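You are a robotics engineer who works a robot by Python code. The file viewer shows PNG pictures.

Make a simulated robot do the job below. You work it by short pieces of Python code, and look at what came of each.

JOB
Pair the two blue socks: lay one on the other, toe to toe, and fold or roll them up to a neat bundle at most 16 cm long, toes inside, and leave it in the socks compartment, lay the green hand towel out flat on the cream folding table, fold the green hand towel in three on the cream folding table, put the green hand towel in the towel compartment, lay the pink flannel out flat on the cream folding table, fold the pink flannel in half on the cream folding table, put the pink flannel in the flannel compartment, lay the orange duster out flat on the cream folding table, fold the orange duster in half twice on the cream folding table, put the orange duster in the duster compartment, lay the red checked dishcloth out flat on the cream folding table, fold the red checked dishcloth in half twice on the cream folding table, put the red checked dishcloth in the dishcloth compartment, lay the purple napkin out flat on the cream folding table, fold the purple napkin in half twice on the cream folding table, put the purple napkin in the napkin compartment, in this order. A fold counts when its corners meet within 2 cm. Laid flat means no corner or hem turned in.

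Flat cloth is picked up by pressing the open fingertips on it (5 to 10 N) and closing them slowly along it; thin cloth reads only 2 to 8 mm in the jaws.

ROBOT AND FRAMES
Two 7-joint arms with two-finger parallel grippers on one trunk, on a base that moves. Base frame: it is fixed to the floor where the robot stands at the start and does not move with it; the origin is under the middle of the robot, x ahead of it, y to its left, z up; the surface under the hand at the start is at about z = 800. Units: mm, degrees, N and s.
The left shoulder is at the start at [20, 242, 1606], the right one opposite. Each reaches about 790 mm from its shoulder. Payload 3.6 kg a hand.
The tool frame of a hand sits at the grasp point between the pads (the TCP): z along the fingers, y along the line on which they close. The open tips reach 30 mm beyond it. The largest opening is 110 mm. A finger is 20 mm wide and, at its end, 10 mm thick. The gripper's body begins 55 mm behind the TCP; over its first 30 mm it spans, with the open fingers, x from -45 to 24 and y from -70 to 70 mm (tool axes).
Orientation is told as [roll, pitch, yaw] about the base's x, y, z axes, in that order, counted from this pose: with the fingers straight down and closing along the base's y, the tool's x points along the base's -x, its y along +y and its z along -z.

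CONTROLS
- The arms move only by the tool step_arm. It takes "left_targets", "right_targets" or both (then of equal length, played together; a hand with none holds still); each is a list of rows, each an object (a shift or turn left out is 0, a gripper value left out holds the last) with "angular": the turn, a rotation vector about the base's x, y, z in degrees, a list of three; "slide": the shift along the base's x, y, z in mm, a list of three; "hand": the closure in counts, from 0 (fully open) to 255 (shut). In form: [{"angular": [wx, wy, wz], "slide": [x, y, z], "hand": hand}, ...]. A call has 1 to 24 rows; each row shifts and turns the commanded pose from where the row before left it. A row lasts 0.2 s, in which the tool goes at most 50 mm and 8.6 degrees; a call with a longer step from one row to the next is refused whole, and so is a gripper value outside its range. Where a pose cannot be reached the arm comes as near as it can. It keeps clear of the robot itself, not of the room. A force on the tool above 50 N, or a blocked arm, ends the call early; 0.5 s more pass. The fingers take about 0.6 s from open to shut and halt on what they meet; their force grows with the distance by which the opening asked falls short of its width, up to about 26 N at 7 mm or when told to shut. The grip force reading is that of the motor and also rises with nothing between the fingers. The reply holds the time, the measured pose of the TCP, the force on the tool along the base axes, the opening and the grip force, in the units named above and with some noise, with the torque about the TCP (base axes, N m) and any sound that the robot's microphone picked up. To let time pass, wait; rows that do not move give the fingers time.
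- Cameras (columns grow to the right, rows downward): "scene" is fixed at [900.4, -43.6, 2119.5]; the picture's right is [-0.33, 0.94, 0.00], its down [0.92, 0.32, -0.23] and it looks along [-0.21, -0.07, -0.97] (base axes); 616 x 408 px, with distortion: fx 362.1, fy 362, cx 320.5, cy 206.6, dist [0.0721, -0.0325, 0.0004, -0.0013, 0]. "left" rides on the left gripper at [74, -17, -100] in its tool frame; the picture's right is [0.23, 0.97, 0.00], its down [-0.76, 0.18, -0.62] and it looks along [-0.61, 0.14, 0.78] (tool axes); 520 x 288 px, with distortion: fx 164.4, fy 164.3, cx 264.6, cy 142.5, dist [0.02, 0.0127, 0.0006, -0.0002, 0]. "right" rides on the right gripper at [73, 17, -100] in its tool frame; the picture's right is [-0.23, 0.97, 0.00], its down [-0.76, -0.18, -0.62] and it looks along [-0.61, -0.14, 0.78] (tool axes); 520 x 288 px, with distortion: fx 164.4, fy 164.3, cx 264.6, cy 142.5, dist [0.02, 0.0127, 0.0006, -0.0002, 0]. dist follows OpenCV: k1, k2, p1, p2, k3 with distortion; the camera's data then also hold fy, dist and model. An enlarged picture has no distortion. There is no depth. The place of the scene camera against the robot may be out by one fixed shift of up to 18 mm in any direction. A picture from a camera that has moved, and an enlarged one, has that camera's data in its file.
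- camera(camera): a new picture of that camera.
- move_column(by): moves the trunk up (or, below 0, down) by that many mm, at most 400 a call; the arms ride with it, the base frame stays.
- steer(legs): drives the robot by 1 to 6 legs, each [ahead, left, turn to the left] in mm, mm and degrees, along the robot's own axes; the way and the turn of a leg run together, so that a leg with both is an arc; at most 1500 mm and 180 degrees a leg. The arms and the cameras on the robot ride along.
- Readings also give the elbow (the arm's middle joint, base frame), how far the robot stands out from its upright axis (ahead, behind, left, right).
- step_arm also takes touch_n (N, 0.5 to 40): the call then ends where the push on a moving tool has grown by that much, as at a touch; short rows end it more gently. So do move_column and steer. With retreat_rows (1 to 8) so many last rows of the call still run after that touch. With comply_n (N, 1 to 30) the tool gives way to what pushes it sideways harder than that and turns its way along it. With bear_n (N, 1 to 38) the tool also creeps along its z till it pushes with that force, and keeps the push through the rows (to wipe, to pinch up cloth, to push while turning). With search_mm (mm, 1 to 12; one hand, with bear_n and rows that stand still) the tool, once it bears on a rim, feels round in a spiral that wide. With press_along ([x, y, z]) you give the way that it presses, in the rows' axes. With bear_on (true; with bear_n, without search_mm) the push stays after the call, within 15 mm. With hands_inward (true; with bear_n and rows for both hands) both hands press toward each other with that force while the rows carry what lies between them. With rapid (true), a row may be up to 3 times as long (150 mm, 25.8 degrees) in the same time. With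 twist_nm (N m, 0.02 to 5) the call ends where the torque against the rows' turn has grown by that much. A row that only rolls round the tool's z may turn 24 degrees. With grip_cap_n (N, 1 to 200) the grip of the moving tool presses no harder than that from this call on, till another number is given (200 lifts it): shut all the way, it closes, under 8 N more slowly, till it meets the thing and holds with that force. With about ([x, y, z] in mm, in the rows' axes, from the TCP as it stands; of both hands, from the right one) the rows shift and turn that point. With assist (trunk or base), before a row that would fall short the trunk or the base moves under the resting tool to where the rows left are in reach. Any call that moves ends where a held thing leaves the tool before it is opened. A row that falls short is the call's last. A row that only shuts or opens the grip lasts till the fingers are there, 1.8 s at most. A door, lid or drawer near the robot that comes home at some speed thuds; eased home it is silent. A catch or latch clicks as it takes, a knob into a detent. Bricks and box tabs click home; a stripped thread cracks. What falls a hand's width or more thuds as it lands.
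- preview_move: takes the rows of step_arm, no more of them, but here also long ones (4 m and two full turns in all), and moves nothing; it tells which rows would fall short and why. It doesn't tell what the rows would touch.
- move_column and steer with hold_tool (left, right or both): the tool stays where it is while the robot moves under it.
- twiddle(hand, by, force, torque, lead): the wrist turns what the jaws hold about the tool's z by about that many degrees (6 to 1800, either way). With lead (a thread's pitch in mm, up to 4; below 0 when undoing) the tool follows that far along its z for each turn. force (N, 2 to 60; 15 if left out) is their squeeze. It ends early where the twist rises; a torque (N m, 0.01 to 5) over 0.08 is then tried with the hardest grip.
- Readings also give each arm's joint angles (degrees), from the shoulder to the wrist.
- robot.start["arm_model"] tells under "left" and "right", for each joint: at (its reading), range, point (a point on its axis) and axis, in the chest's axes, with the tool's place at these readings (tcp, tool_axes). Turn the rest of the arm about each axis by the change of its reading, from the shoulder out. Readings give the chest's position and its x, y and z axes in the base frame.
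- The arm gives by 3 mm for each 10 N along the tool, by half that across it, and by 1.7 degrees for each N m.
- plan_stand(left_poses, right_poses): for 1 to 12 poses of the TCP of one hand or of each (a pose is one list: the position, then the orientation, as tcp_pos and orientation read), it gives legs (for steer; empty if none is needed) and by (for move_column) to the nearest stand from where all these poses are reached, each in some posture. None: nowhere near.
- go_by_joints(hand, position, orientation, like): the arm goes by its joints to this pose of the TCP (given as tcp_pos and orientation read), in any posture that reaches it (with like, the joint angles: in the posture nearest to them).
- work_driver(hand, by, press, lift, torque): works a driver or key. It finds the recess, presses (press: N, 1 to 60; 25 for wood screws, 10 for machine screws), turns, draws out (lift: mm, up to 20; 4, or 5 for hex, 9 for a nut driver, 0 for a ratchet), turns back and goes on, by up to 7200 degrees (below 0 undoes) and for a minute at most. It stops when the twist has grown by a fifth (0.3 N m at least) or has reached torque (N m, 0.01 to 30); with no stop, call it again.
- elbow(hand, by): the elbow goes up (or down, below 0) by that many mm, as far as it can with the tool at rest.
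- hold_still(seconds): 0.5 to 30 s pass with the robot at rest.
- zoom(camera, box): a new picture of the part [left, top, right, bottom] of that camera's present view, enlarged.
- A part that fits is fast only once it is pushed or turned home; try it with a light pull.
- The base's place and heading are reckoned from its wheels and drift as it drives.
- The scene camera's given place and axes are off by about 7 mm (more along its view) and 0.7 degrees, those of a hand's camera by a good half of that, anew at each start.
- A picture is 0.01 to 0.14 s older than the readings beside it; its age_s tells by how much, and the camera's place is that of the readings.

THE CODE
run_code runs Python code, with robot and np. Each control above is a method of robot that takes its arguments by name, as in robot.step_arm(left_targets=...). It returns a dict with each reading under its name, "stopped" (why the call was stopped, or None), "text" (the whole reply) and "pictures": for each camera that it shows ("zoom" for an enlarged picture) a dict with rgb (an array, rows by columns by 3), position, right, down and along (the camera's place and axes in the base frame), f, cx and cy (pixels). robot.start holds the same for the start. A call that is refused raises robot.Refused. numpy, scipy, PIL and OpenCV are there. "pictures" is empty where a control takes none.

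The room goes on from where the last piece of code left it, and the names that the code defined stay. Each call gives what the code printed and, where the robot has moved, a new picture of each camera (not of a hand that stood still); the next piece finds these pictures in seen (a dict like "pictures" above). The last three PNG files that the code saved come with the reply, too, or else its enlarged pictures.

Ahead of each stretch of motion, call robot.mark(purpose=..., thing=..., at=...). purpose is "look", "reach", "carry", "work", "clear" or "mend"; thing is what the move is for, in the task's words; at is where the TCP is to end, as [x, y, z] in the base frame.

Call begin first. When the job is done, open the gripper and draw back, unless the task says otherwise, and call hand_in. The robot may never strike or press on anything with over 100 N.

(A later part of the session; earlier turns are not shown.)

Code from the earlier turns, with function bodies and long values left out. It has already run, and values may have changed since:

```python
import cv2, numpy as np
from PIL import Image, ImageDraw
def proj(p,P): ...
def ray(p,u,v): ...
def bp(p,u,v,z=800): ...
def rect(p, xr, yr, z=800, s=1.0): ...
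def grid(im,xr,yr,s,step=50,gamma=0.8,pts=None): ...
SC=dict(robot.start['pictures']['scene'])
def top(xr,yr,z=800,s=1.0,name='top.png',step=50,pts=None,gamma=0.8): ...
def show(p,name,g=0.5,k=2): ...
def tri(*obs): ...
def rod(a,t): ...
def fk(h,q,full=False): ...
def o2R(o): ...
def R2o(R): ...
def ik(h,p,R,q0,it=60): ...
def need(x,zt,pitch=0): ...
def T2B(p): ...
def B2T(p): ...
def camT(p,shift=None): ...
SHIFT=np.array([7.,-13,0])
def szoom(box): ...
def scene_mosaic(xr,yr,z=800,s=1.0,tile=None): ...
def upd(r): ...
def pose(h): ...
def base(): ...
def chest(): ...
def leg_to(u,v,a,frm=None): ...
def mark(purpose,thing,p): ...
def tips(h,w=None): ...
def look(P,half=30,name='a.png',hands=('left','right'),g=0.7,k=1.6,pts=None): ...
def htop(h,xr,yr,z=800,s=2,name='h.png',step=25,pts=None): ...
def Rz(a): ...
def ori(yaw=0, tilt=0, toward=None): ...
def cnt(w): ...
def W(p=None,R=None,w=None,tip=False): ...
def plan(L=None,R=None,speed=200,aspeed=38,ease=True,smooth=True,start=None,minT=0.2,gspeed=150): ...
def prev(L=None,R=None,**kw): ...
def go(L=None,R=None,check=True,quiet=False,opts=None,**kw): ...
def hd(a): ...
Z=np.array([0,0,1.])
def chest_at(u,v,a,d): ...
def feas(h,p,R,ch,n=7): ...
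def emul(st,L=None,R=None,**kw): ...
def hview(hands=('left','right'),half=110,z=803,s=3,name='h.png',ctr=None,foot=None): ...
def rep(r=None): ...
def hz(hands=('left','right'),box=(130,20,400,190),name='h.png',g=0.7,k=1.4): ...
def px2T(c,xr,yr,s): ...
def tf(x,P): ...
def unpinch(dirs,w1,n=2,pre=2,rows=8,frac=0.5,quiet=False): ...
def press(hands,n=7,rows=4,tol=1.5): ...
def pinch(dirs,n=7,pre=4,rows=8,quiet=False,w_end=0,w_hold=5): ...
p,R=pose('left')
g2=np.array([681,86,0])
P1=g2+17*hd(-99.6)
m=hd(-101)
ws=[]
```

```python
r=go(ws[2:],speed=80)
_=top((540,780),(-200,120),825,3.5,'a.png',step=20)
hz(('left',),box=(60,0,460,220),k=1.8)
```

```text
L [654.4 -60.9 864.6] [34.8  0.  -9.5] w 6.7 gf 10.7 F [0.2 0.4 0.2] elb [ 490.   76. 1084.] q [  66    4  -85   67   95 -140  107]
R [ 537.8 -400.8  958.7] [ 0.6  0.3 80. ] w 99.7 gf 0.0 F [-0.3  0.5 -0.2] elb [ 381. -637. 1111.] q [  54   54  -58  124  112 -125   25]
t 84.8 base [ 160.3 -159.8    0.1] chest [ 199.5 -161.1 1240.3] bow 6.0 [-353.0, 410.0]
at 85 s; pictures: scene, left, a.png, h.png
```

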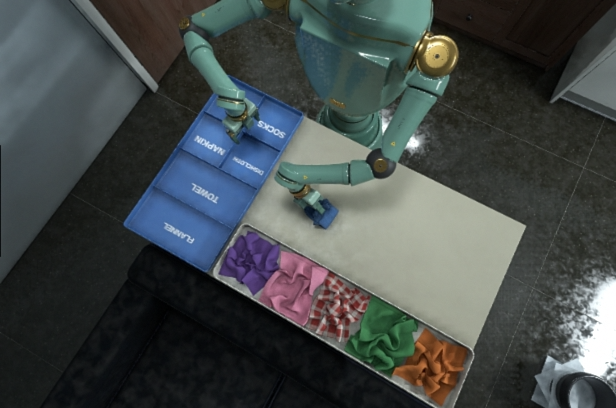

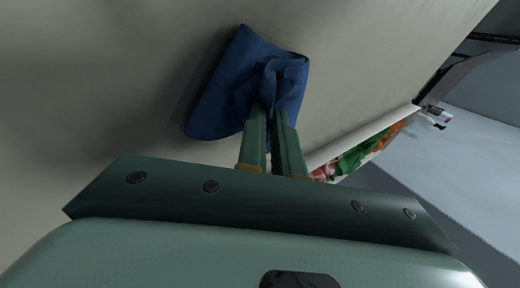

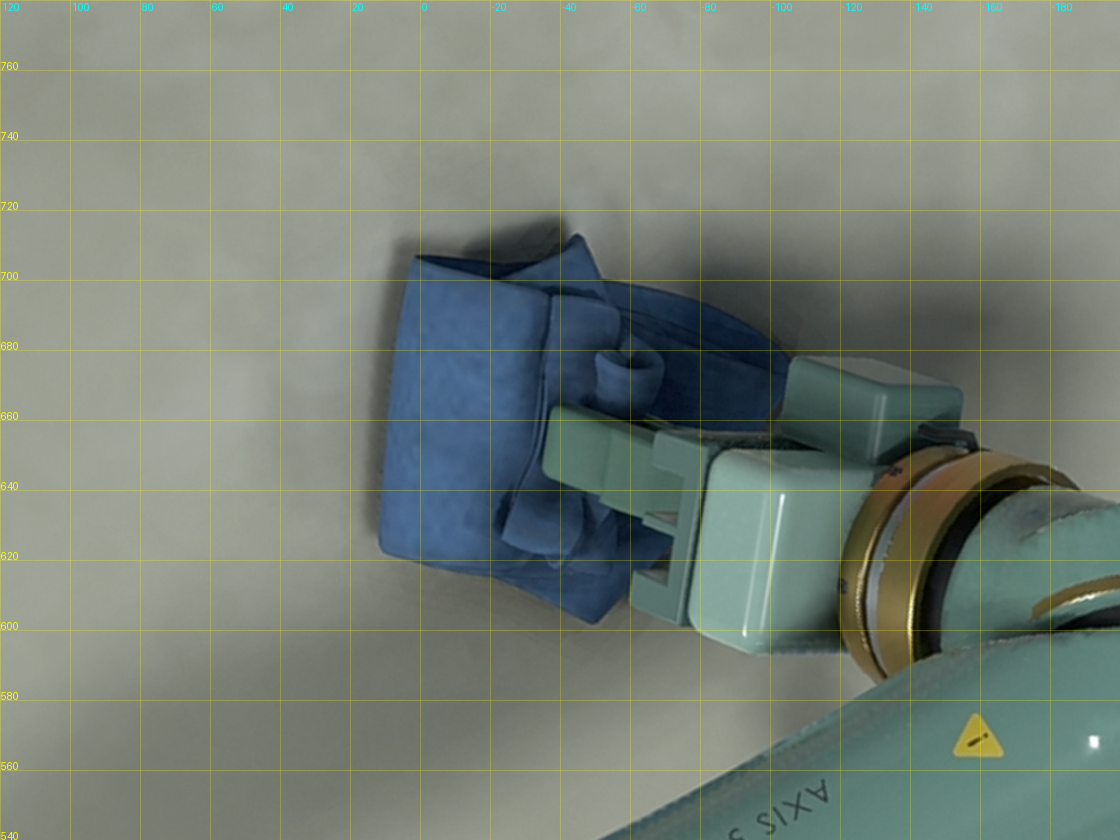

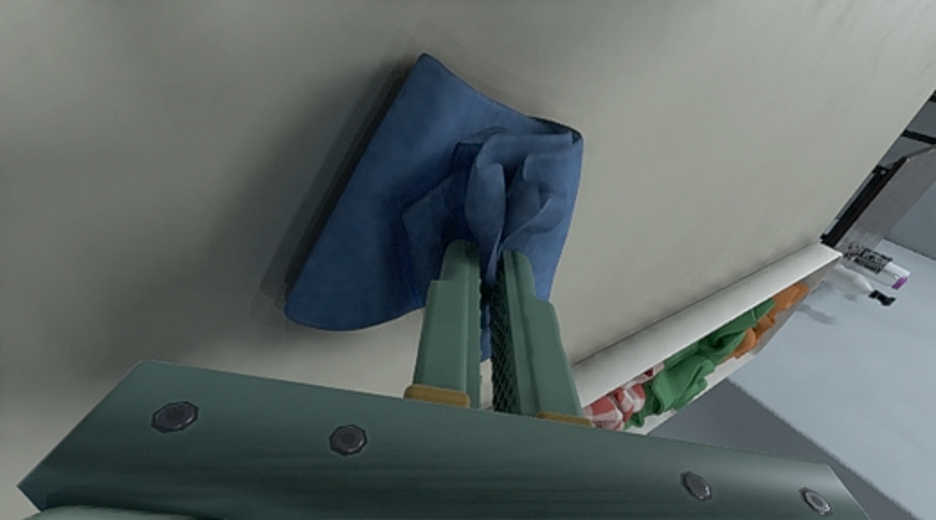

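```python
p,R=pose('left')
r=go([W(p+14*m+[0,0,-2]),W(p+23*m+[0,0,-10])],speed=45,quiet=True)
mark('clear','blue socks',[600,60,950])
r=go([W(None,None,22)],gspeed=40,quiet=True)
p,R=pose('left')
r=go([W(p-32*R[:,2]+[0,0,6]),W([630,-50,935],ori(-9.6,18,80),40),W([590,130,950],ori(-20),60)],speed=[70,150,180])
_=top((540,780),(-200,120),825,3.5,'a.png',step=20)
hz(('left',),box=(0,0,300,200),k=1.8)
```

```text
L [590.7 128.6 952.1] [  0.   -0.3 -20.2] w 59.4 gf 0.0 F [-0.6 -0.3 -0.4] elb [ 379.  324. 1120.] q [  54   56  -56  112  109 -118   68]
R [ 537.6 -400.7  958.7] [ 0.5  0.3 80. ] w 99.7 gf 0.0 F [ 0.2  0.7 -1.1] elb [ 381. -637. 1111.] q [  54   54  -58  124  112 -124   25]
t 90.9 base [ 160.3 -159.8    0.1] chest [ 199.1 -160.2 1240.5] bow 6.0 [-353.0, 410.0]
at 91 s; pictures: scene, left, a.png, h.png
```

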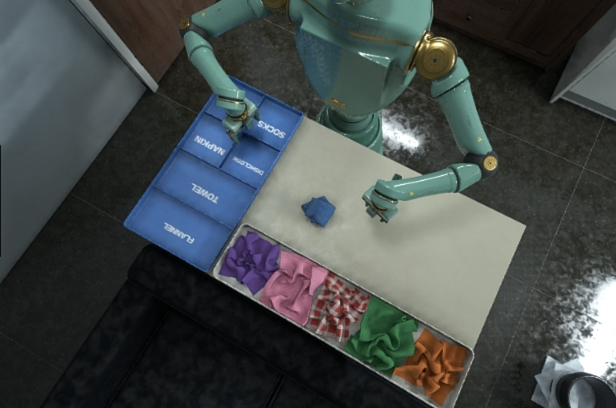

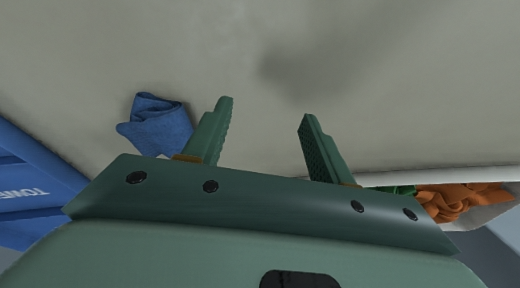

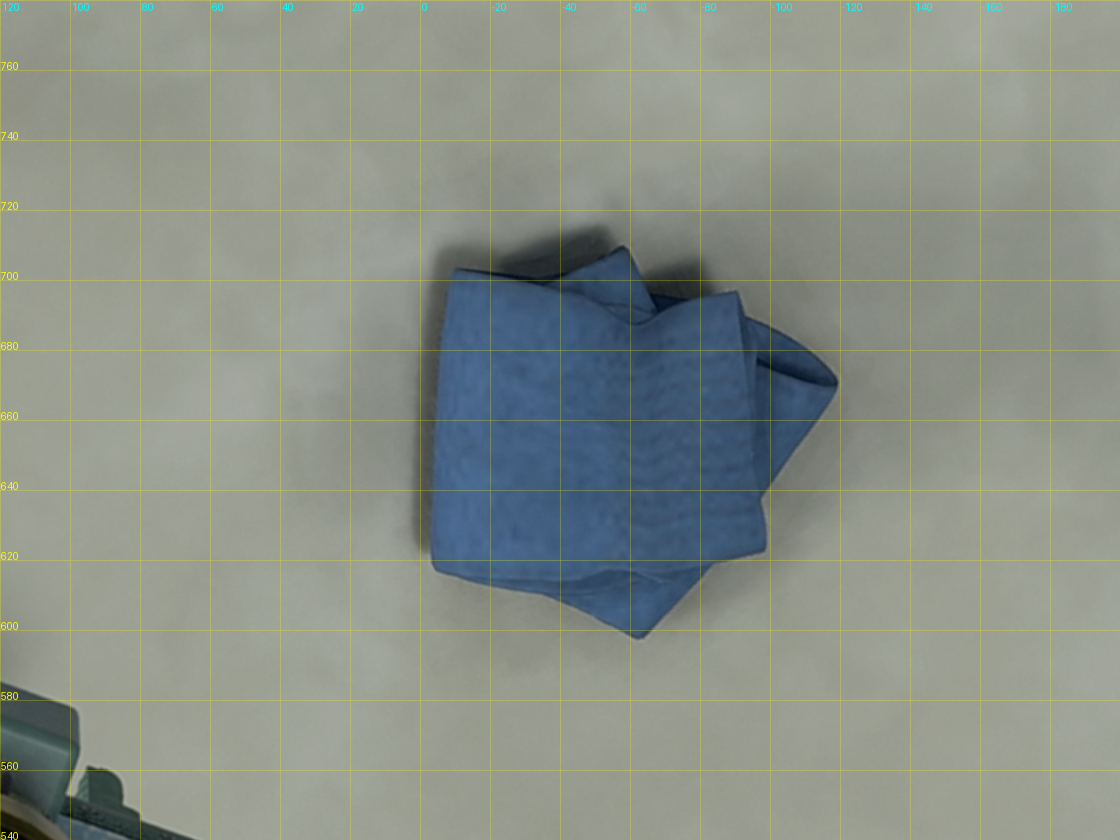

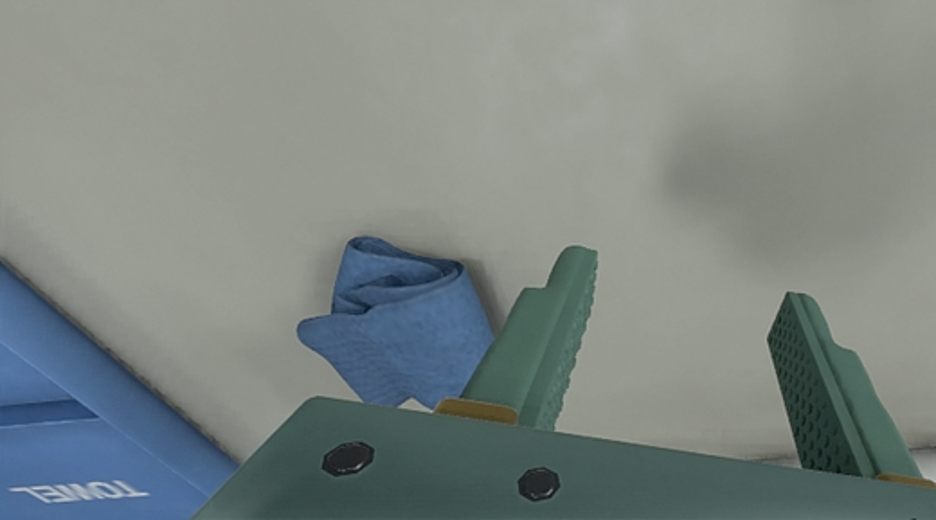

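```python
Rg=ori(3,18,93)
g3=np.array([648,-79,0])
Rw=[W(g3+[-20,-60,885],ori(20,14,93),48,tip=True),W(g3+852*Z,Rg,None,tip=True)]
print(prev(None,Rw+[W(g3+810*Z,Rg,None,tip=True),W(g3+[0,10,930],Rg,tip=True),W([450,-365,930],ori(15,18,93),tip=True),W([435,-405,820],ori(15,18,93),tip=True)]))
mark('reach','blue socks',g3+840*Z)
r=go(None,Rw,speed=[200,100])
hview(('right',),half=100,s=3.4,z=812,name='a.png',ctr=[650,-70])
hz(('right',),box=(60,0,460,220),k=1.8)
_=top((320,1060),(-660,-260),833,1.5,'b.png',step=20)
```

```text
(32, 'every row is in reach')
L [590.8 128.7 952. ] [  0.   -0.3 -20.2] w 59.4 gf 0.0 F [-0.1 -0.   0. ] elb [ 376.  323. 1122.] q [  54   56  -56  112  109 -119   68]
R [649.3 -88.1 880.8] [18.  -0.2  3. ] w 48.2 gf 0.0 F [0.2 0.1 0.7] elb [ 474. -378. 1061.] q [ 59   0 -64  67  86 -96  82]
t 94.0 base [ 160.3 -159.8    0.1] chest [ 199.3 -160.2 1240.1] bow 6.0 [-353.0, 410.0]
at 94 s; pictures: scene, right, a.png, h.png, b.png
```

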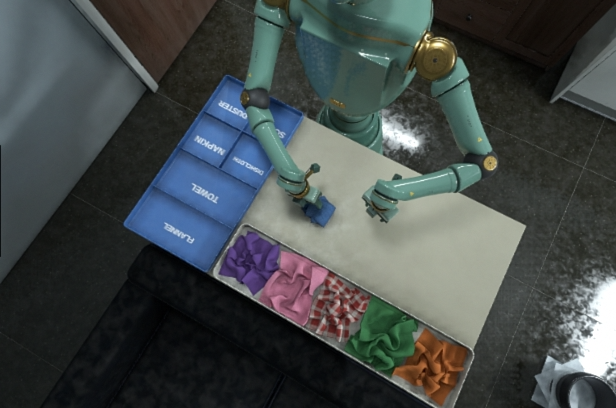

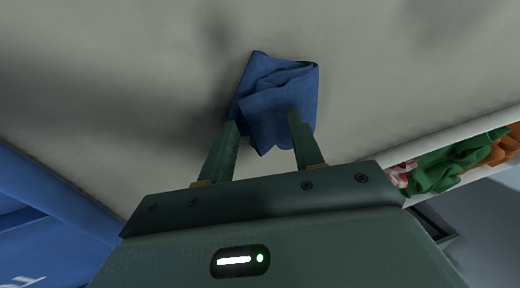

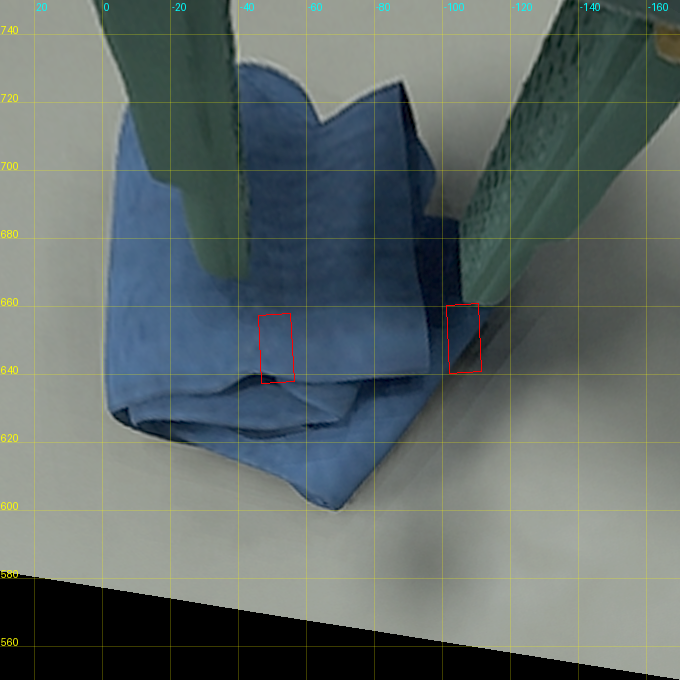

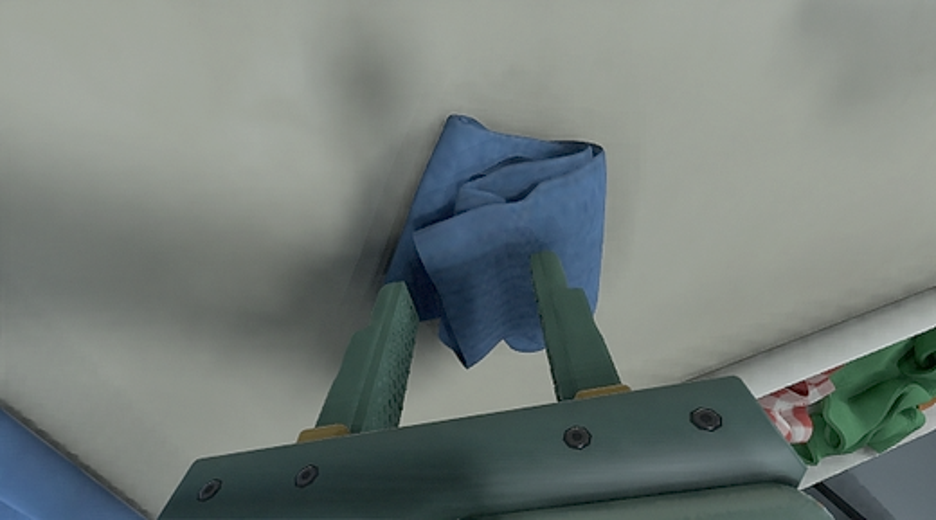

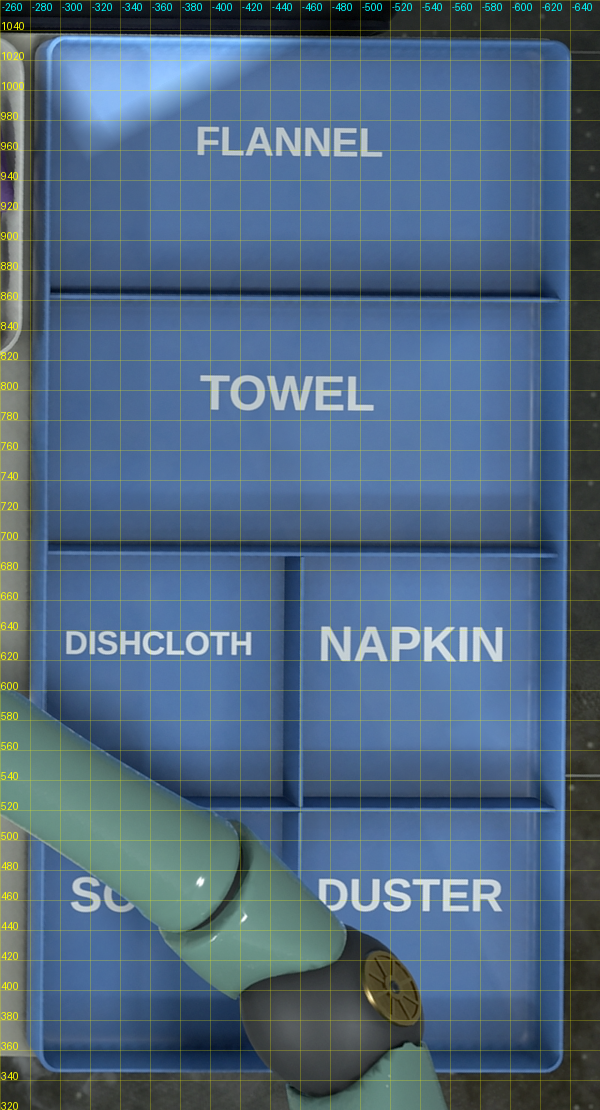

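```python
Rg=ori(-14,18,76)
g3=np.array([650,-85,0])
r=go(None,[W(g3+836*Z,Rg,56,tip=True),W(g3+816*Z,Rg,None,tip=True)],speed=60)
r=pinch({'right':hd(76)*0.7},n=6,pre=3)
hz(('right',),box=(100,0,420,200),k=1.8)
```

```text
L [591.  129.  951.6] [  0.   -0.3 -20.2] w 59.4 gf 0.0 F [-0.5  0.1 -0.7] elb [ 376.  323. 1122.] q [  54   56  -56  112  109 -118   68]
R [646.9 -93.8 844.4] [ 17.9  -0.1 -14.4] w 56.4 gf 0.8 F [ 0.3 -0.6  1.5] elb [ 460. -379. 1040.] q [ 54   1 -66  68  75 -89  97]
t 95.5 base [ 160.3 -159.8    0.1] chest [ 199.2 -160.1 1240.2] bow 6.0 [-353.0, 410.0]
L [590.8 128.8 951.7] [  0.   -0.3 -20.2] w 59.4 gf 0.1 F [ 0.5 -0.6 -0.4] elb [ 376.  323. 1122.] q [  54   56  -56  112  109 -118   68]
R [651.9 -76.9 844.3] [ 18.1  -0.2 -14.4] w 11.0 gf 24.1 F [-0.4 -2.1  7. ] elb [ 459. -362. 1044.] q [ 55  -2 -66  64  74 -87  96]
t 98.0 base [ 160.3 -159.8    0.1] chest [ 198.9 -160.3 1240.2] bow 6.0 [-353.0, 410.0]
at 99 s; pictures: scene, right, h.png
```

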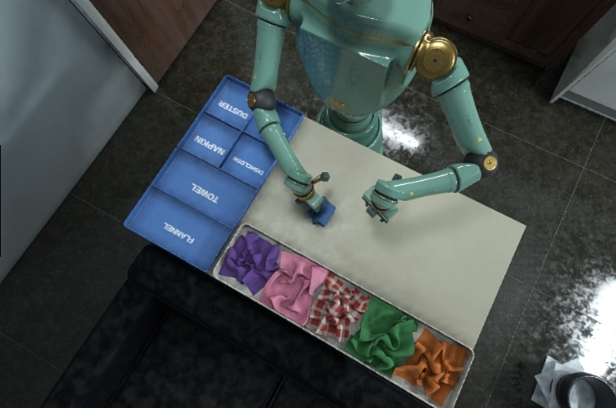

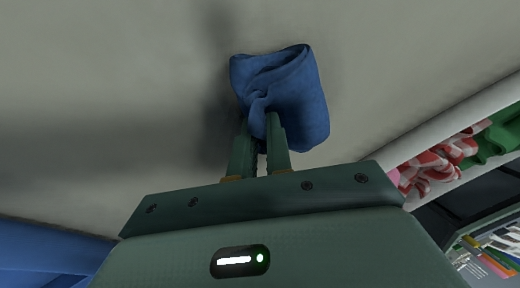

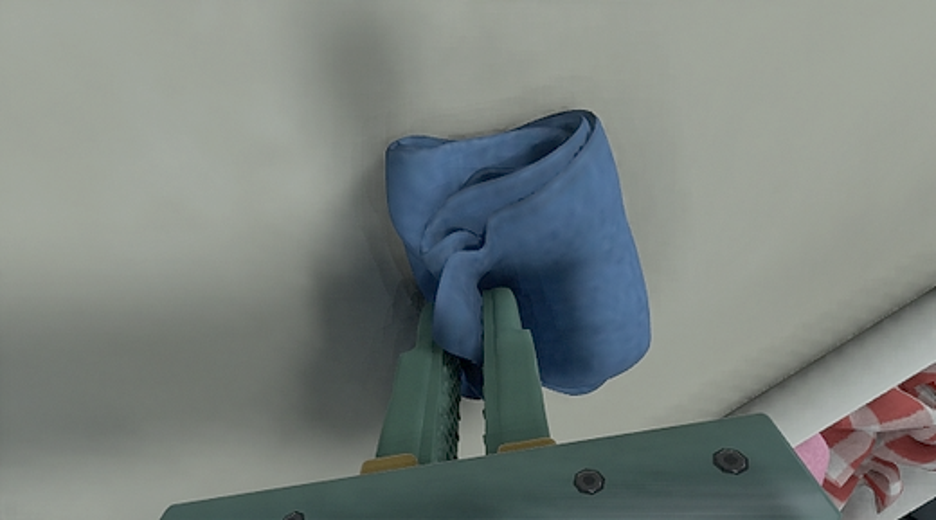

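```python
mark('carry','blue socks',[435,-405,850])
p,R=pose('right')
r=go(None,[W(p+[0,3,30]),W(p+[-5,0,62])],speed=80)
hz(('right',),box=(100,0,420,200),k=1.8)
_=look([650,-50,850],25,'a.png',hands=())
Image.fromarray((255*(robot.zoom(camera='left',box=[60,60,220,150])['pictures']['zoom']['rgb']/255.)**0.7).astype('u1')).resize((1040,580)).save('b.png')
```

```text
L [591.1 129.  951.6] [  0.   -0.3 -20.2] w 59.4 gf 0.1 F [-0.9  0.1 -0.3] elb [ 376.  323. 1122.] q [  54   56  -56  112  109 -118   68]
R [647.  -74.3 902.8] [ 17.9  -0.3 -14.4] w 10.1 gf 23.3 F [-0.  -0.6 -0.3] elb [ 474. -376. 1060.] q [ 59  -1 -64  73  81 -98 105]
t 100.9 base [ 160.3 -159.8    0.1] chest [ 199.4 -160.1 1240.1] bow 6.0 [-353.0, 410.0]
at 101 s; pictures: scene, right, h.png, a.png, b.png
```

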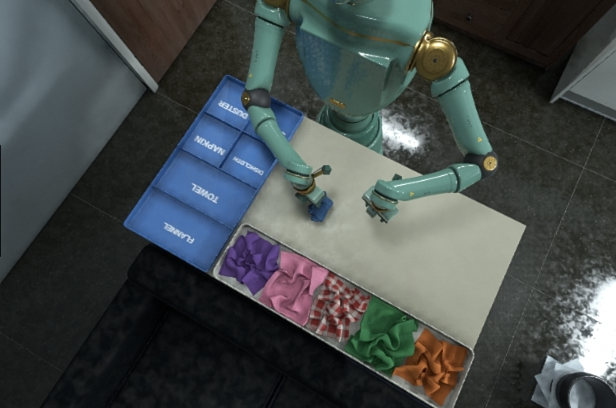

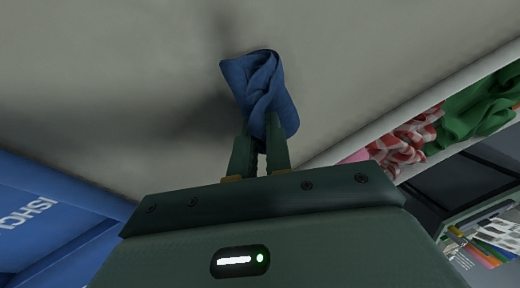

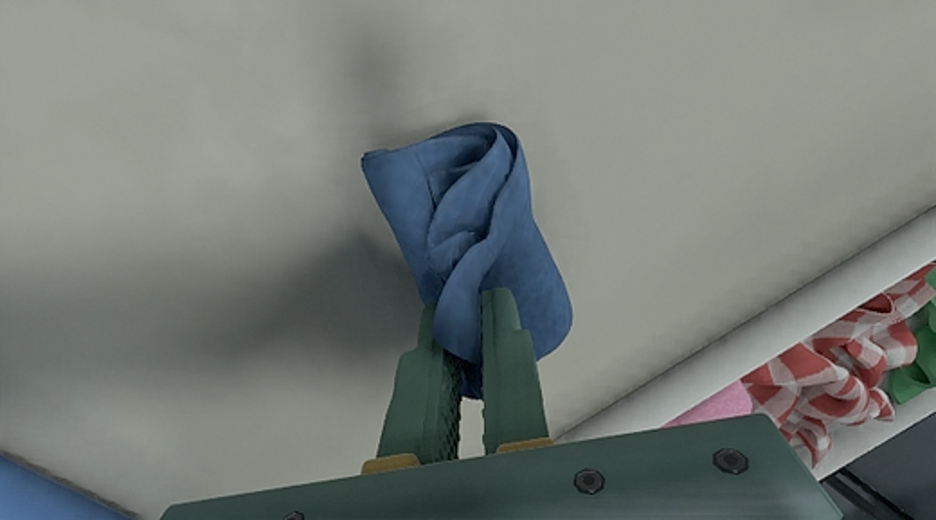

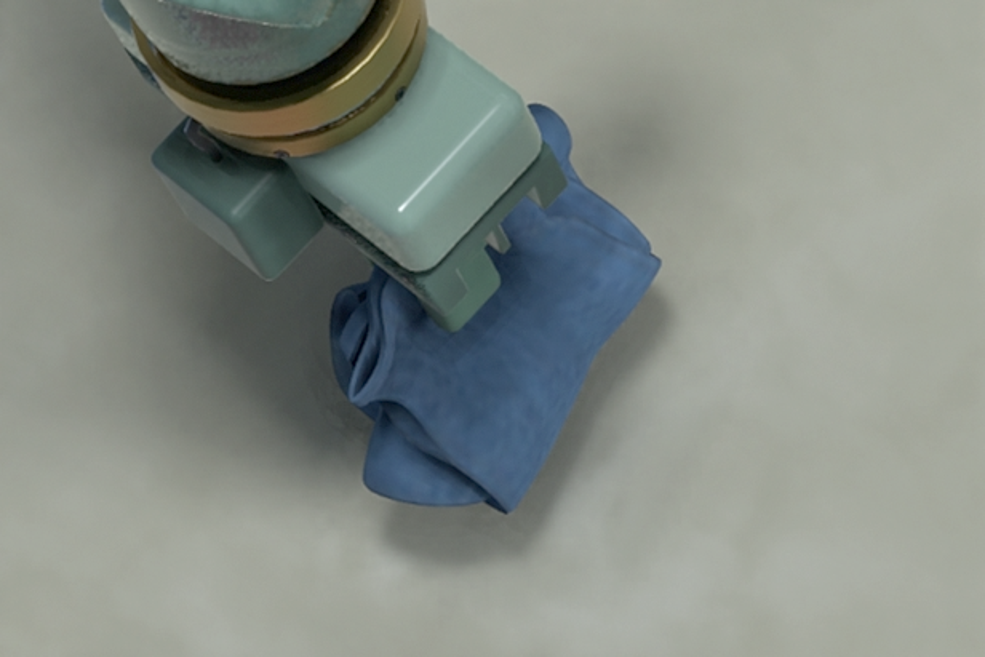

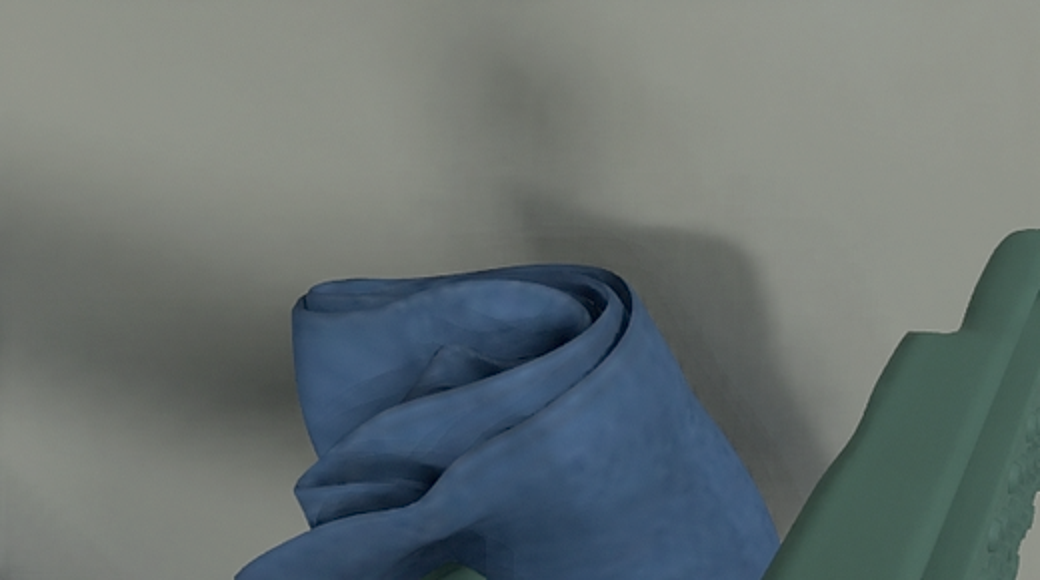

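```python
Rp=ori(5,18,95)
r=go(None,[W([590,-170,925],ori(-8,18,82),tip=True),W([460,-350,915],Rp,tip=True),W([436,-378,868],Rp,tip=True),W([434,-392,832],Rp,tip=True)],speed=[180,200,110,60])
hz(('right',),box=(60,0,460,220),k=1.8)
_=look([435,-375,820],32,'a.png',hands=())
```

```text
L [591.  128.8 951.6] [  0.   -0.3 -20.2] w 59.4 gf 0.1 F [ 0.3  0.1 -0.3] elb [ 376.  323. 1122.] q [  54   56  -56  112  109 -118   68]
R [ 435.1 -401.8  862.8] [18.2  0.1  5.1] w 10.2 gf 22.8 F [-0.2 -0.5  0.8] elb [ 267. -683. 1110.] q [ 20  68 -50 131  85 -78  70]
t 105.6 base [ 160.3 -159.8    0.1] chest [ 199.2 -160.3 1240.2] bow 6.0 [-353.0, 410.0]
at 107 s; pictures: scene, right, h.png, a.png
```

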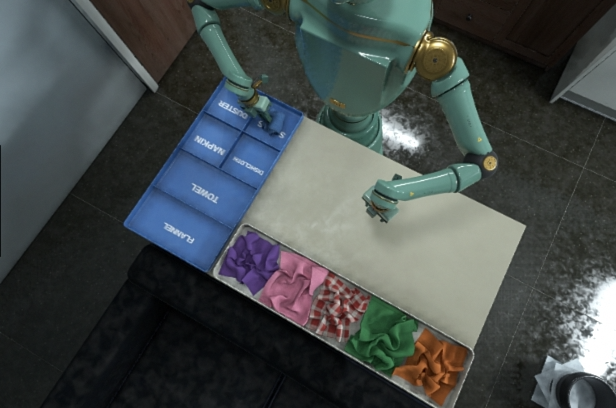

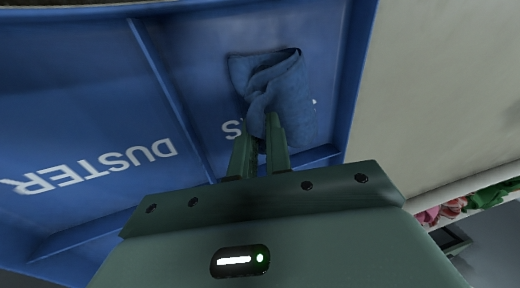

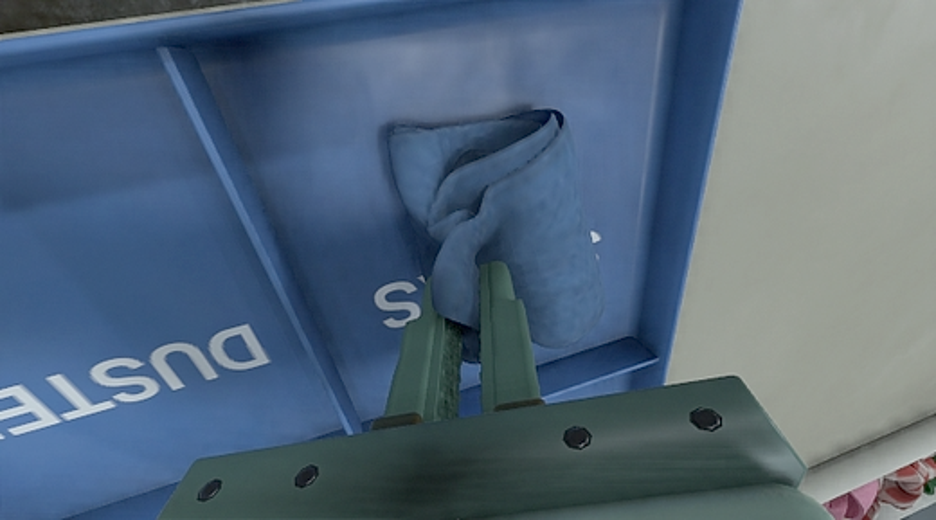

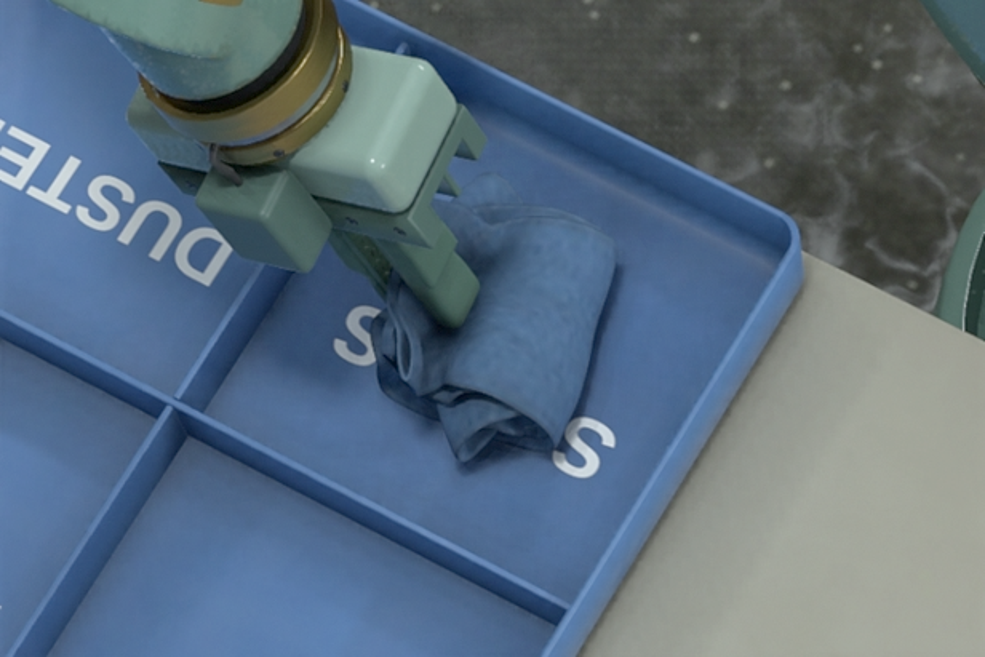

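```python
p,R=pose('right')
r=go(None,[W(p+[0,-3,-11])],speed=45,quiet=True)
mark('clear','blue socks',[560,-330,960])
p,R=pose('right')
r=go(None,[W(p+[0,-8,3],None,42)],gspeed=50,quiet=True)
p,R=pose('right')
r=go(None,[W(p-45*R[:,2]),W([480,-400,950],ori(8,15,60)),W([590,-320,965],ori(15,15,20))],speed=[80,150,180])
_=top((340,540),(-480,-270),825,4,'a.png',step=20)
hz(('right',),box=(100,0,420,200),k=1.8)
```

```text
L [591.  128.6 951.7] [  0.   -0.3 -20.2] w 59.4 gf 0.1 F [ 0.4  0.2 -0.4] elb [ 376.  323. 1122.] q [  54   56  -56  112  109 -118   68]
R [ 591.1 -320.2  964.2] [  1.1 -14.3  14.8] w 42.3 gf 0.0 F [-0.2 -0.7 -0.7] elb [ 416. -583. 1081.] q [  54   40  -59  121   93 -119   91]
t 118.7 base [ 160.3 -159.8    0.1] chest [ 199.2 -160.4 1240.2] bow 6.0 [-353.0, 410.0]
at 119 s; pictures: scene, right, a.png, h.png
```

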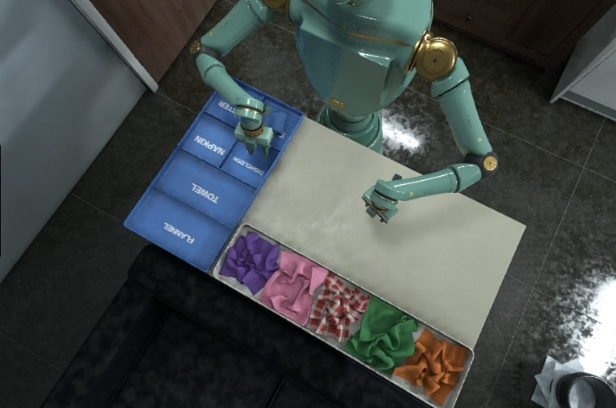

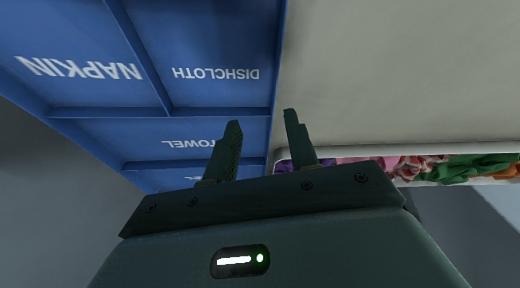

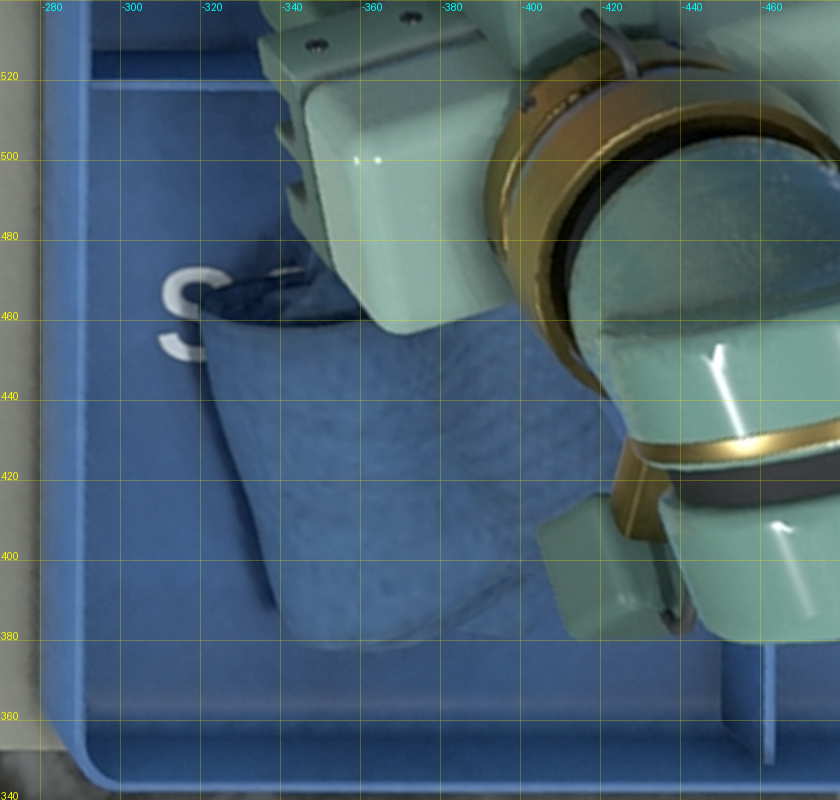

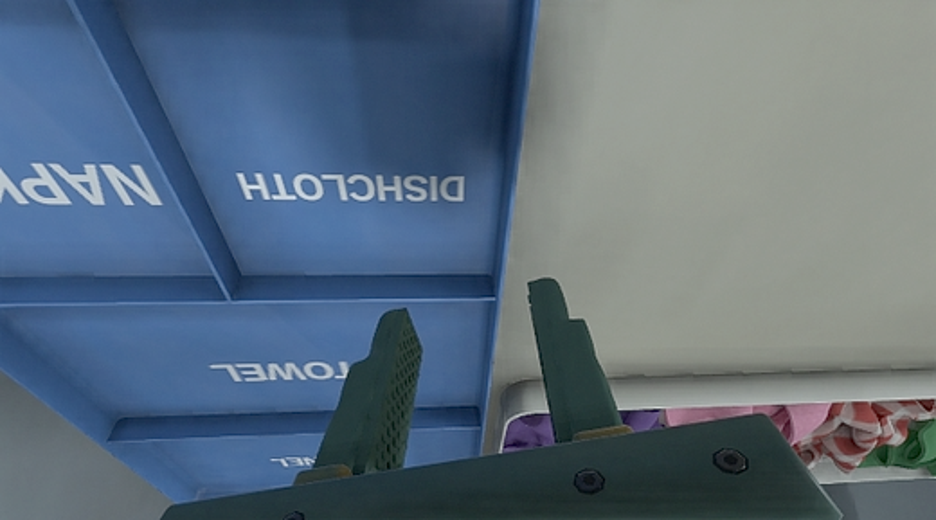

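```python
def zshow(cam,box,name,k=2,g=0.6):
    z=robot.zoom(camera=cam,box=[int(b) for b in box])['pictures']['zoom'];z=camT(z,SHIFT if cam=='scene' else None)
    I=Image.fromarray((255*(z['rgb']/255.)**g).astype('u1'));I=I.resize((int(I.width*k),int(I.height*k)),Image.BICUBIC)
    D=ImageDraw.Draw(I,'RGBA')
    for x in range(0,I.width,100): D.line([(x,0),(x,8)],fill='yellow');D.text((x+2,8),str(x),fill='yellow')
    for y in range(100,I.height,100): D.line([(0,y),(8,y)],fill='yellow');D.text((10,y-5),str(y),fill='yellow')
    I.save(name)
    z=dict(z);z['f']*=k;z['cx']=(z['cx']+.5)*k-.5;z['cy']=(z['cy']+.5)*k-.5
    if 'fy' in z: z['fy']*=k
    z['rgb']=np.array(I);return z
a=top((800,1060),(220,480),815,4.5,'a.png',gamma=0.6,step=20)
zl=zshow('left',[380,150,520,230],'b.png',2.5)
zr=zshow('right',[400,135,520,200],'c.png',2.5)
```

```text
at 119 s; pictures: a.png, b.png, c.png
```

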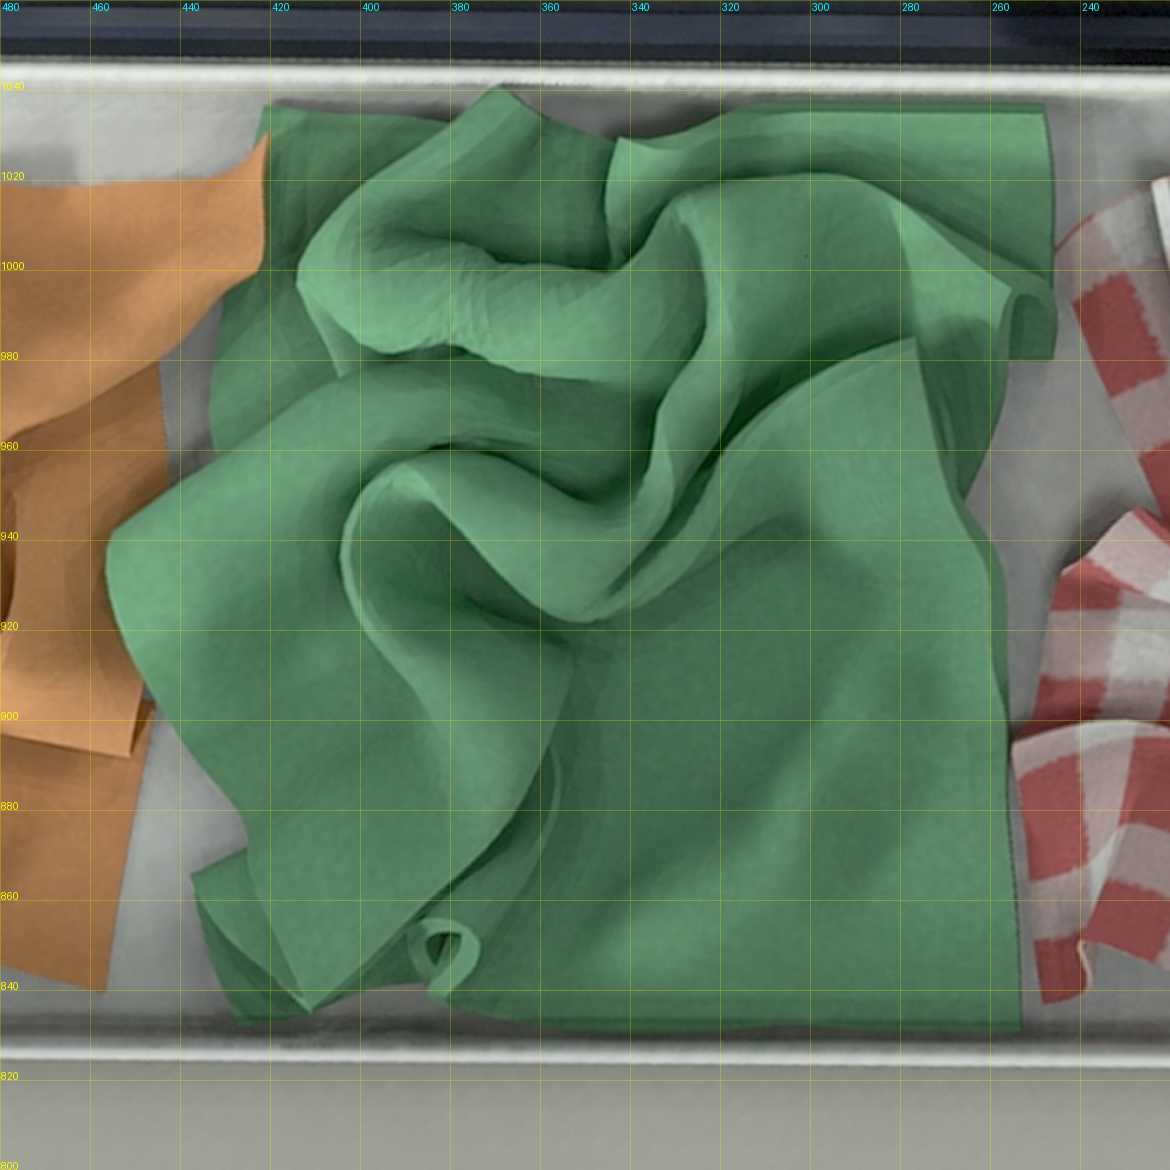

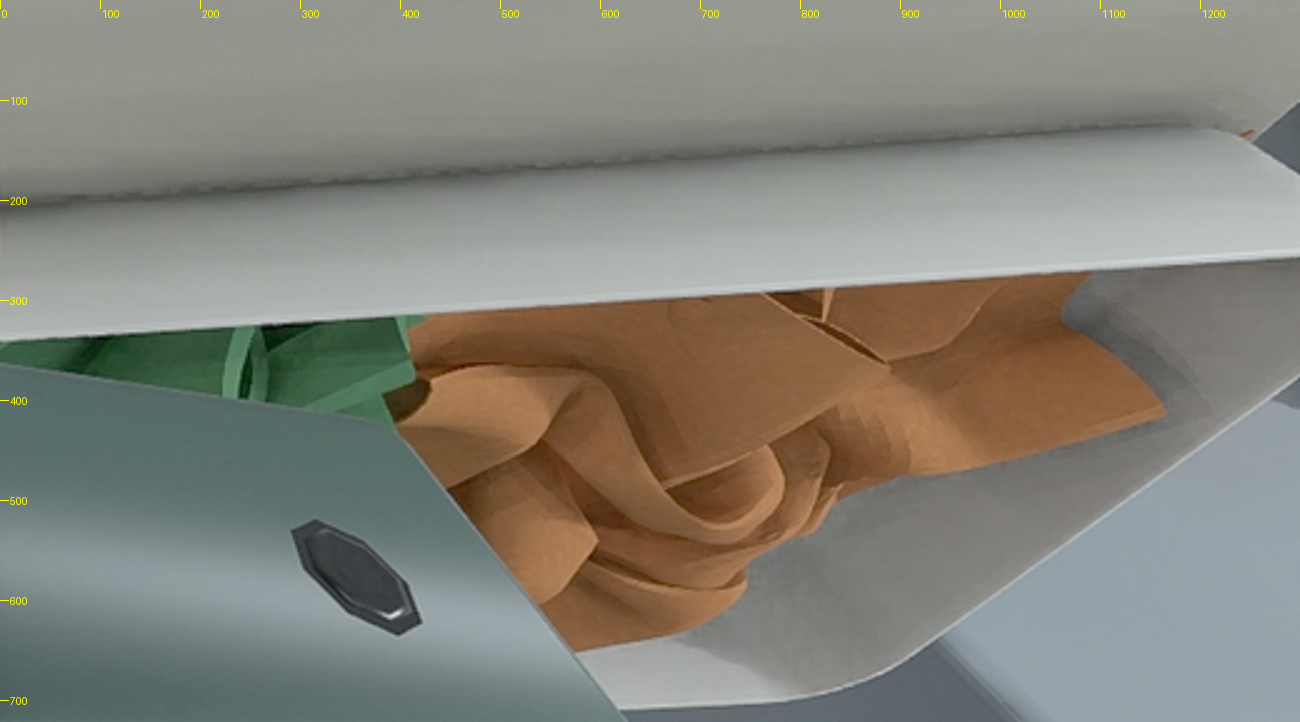

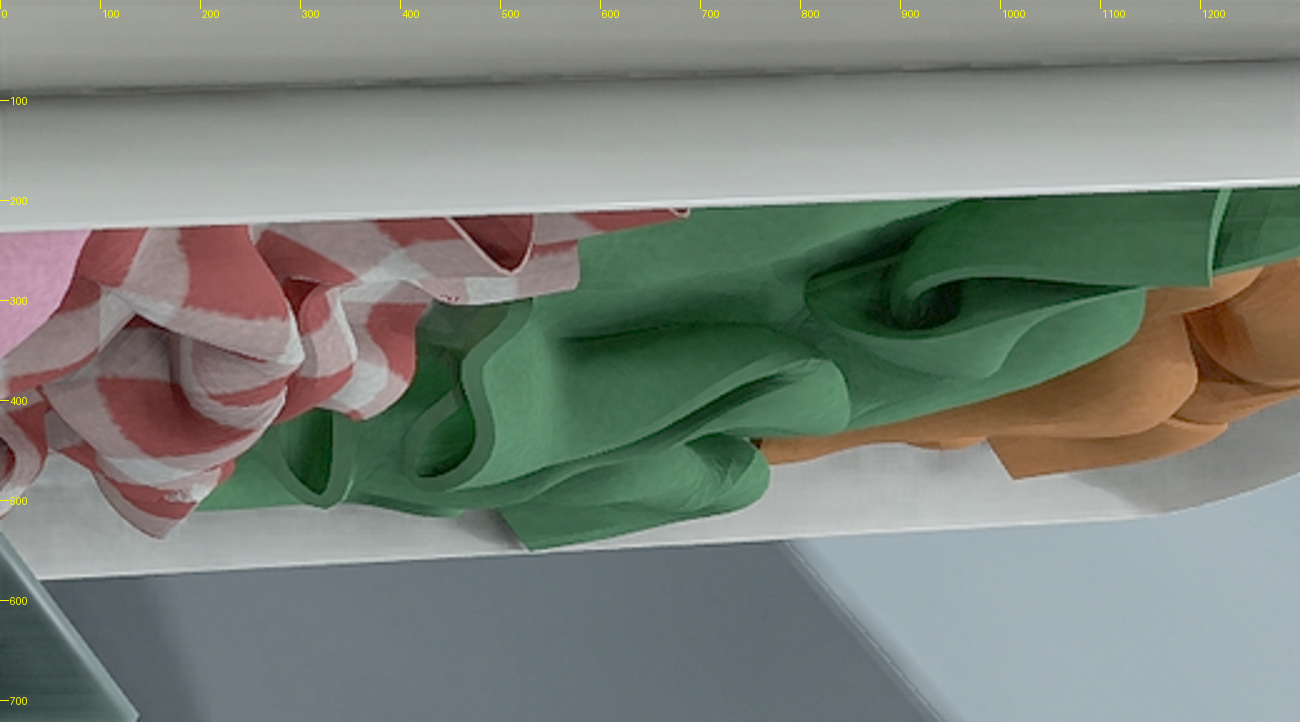

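```python
def hit_u(p,u,v,U):
    d=ray(p,u,v);o=p['position'];return o+d*(U-o[0])/d[0]
print('rim',hit_u(zl,600,302,824),hit_u(zr,600,212,824),'foot',bp(zl,600,163,800),bp(zr,600,78,800))
S=camT(SC,SHIFT)
for nm,q in (('wood',(490,42)),('wood',(548,70)),('white',(551,102)),('white',(615,118)),('bin',(535,380)),('door',(155,90)),('wall',(0,282))): print(nm,bp(S,*q,0))
BOW=[(0,0),(160,0.8),(177,1.0),(367,6.0),(450,10.5),(550,18),(600,23),(700,36)]
def chest_at(u,v,a,d):
    b=np.radians(np.interp(d,*zip(*BOW)))
    Rb=Rz(a);Rc=Rb@rod(np.array([0,1.,0]),b)
    c=np.array([u,v,1606.-d])+Rb@np.array([2+350*np.sin(b),0,0])
    return c,Rc
for d in (520,560,600):
    ch=chest_at(115,345,0,d)
    for t in (10,20):
        print(d,t,feas('left',W([852,410,803],ori(0,t),tip=True)[0],ori(0,t),ch),feas('right',W([852,282,803],ori(0,t),tip=True)[0],ori(0,t),ch))
```

```text
rim [824.  440.8 845.5] [824.  151.3 844.3] foot [833.7 479.1 800. ] [834.7 197.6 800. ]
wood [-1032.4   306.6     0. ]
wood [-1011.7   710.4     0. ]
white [-809.9  807.9    0. ]
white [-885.8 1186.8    0. ]
bin [ 759.7 1295.6    0. ]
door [  299.9 -1433.7     0. ]
wall [ 1687.7 -1501.2     0. ]
520 10 None None
520 20 (25, [90, 2, -67, 44, 78, -93, 67], [535.0, 569.0, 1005.0]) (17, [81, -6, -37, 44, 54, -103, 61], [521.0, 152.0, 972.0])
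560 10 (19, [98, -4, -57, 34, 86, -109, 66], [556.0, 542.0, 996.0]) (15, [94, -8, -37, 33, 67, -114, 64], [551.0, 166.0, 982.0])
560 20 (29, [95, 6, -67, 56, 84, -103, 77], [556.0, 595.0, 975.0]) (20, [83, -3, -37, 56, 62, -116, 71], [540.0, 137.0, 927.0])
600 10 (27, [108, 4, -72, 49, 104, -113, 79], [585.0, 582.0, 978.0]) (16, [94, -7, -32, 49, 75, -134, 79], [572.0, 155.0, 924.0])
600 20 (33, [102, 10, -68, 66, 92, -111, 86], [580.0, 615.0, 952.0]) (22, [88, -1, -37, 66, 72, -130, 82], [564.0, 128.0, 887.0])
at 119 s; pictures: none, as the robot has not moved
```

```python
mark('reach','green hand towel',[850,410,835])
l1=leg_to(100,170,0);l2=leg_to(113,345,0,frm=np.array([100,170,0]))
r=upd(robot.steer(legs=[l1,l2]));rep(r)
Lw=[W([735,470,965],ori(0,20),44)];Rw=[W([735,225,965],ori(0,20),44)]
print(prev(Lw,Rw))
r=go(Lw,Rw,speed=200)
r=upd(robot.move_column(by=-200,hold_tool='both'));rep(r)
```

```text
L [542.2 632.6 951.5] [ -0.1  -0.3 -20.1] w 59.4 gf 0.1 F [-0.3  1.2 -0.1] elb [ 329.  826. 1120.] q [  54   56  -56  112  109 -118   68]
R [544.1 183.6 965.1] [  1.  -14.3  14.9] w 42.3 gf 0.1 F [-0.1  1.4  0.1] elb [ 372.  -85. 1085.] q [  54   40  -59  121   93 -119   91]
t 122.4 base [114.8 343.2   0.2] chest [ 152.   344.7 1240.2] bow 6.0 [-353.0, 410.0]
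(8, 'every row is in reach')
L [736.5 466.5 965.7] [  0.1 -19.7   0.2] w 43.7 gf 0.1 F [ 0.3  0.1 -0.3] elb [ 451.  647. 1110.] q [  68   16  -59   71   76 -104   76]
R [735.5 223.8 965. ] [  0.1 -20.2   0. ] w 43.4 gf 0.1 F [ 0.7 -0.5  0. ] elb [ 449.   42. 1102.] q [  67   15  -57   71   74 -105   76]
t 124.5 base [114.7 342.8   0.2] chest [ 152.1  340.8 1241.1] bow 6.0 [-353.0, 410.0]
L [734.9 466.5 967. ] [  0.  -20.1   0.2] w 43.7 gf 0.0 F [-0.5  0.3 -0.6] elb [ 540.  686. 1008.] q [ 100   24  -59   93  118 -140  112]
R [736.  221.2 964.4] [  0.2 -20.3  -0. ] w 43.4 gf 0.1 F [-0.7 -0.9  0.6] elb [ 541.    2. 1009.] q [ 100   22  -58   93  118 -141  113]
t 128.1 base [114.7 342.8   0.2] chest [ 224.9  341.1 1041.1] bow 17.9 [-153.0, 610.0]
at 128 s; pictures: scene, right, left
```

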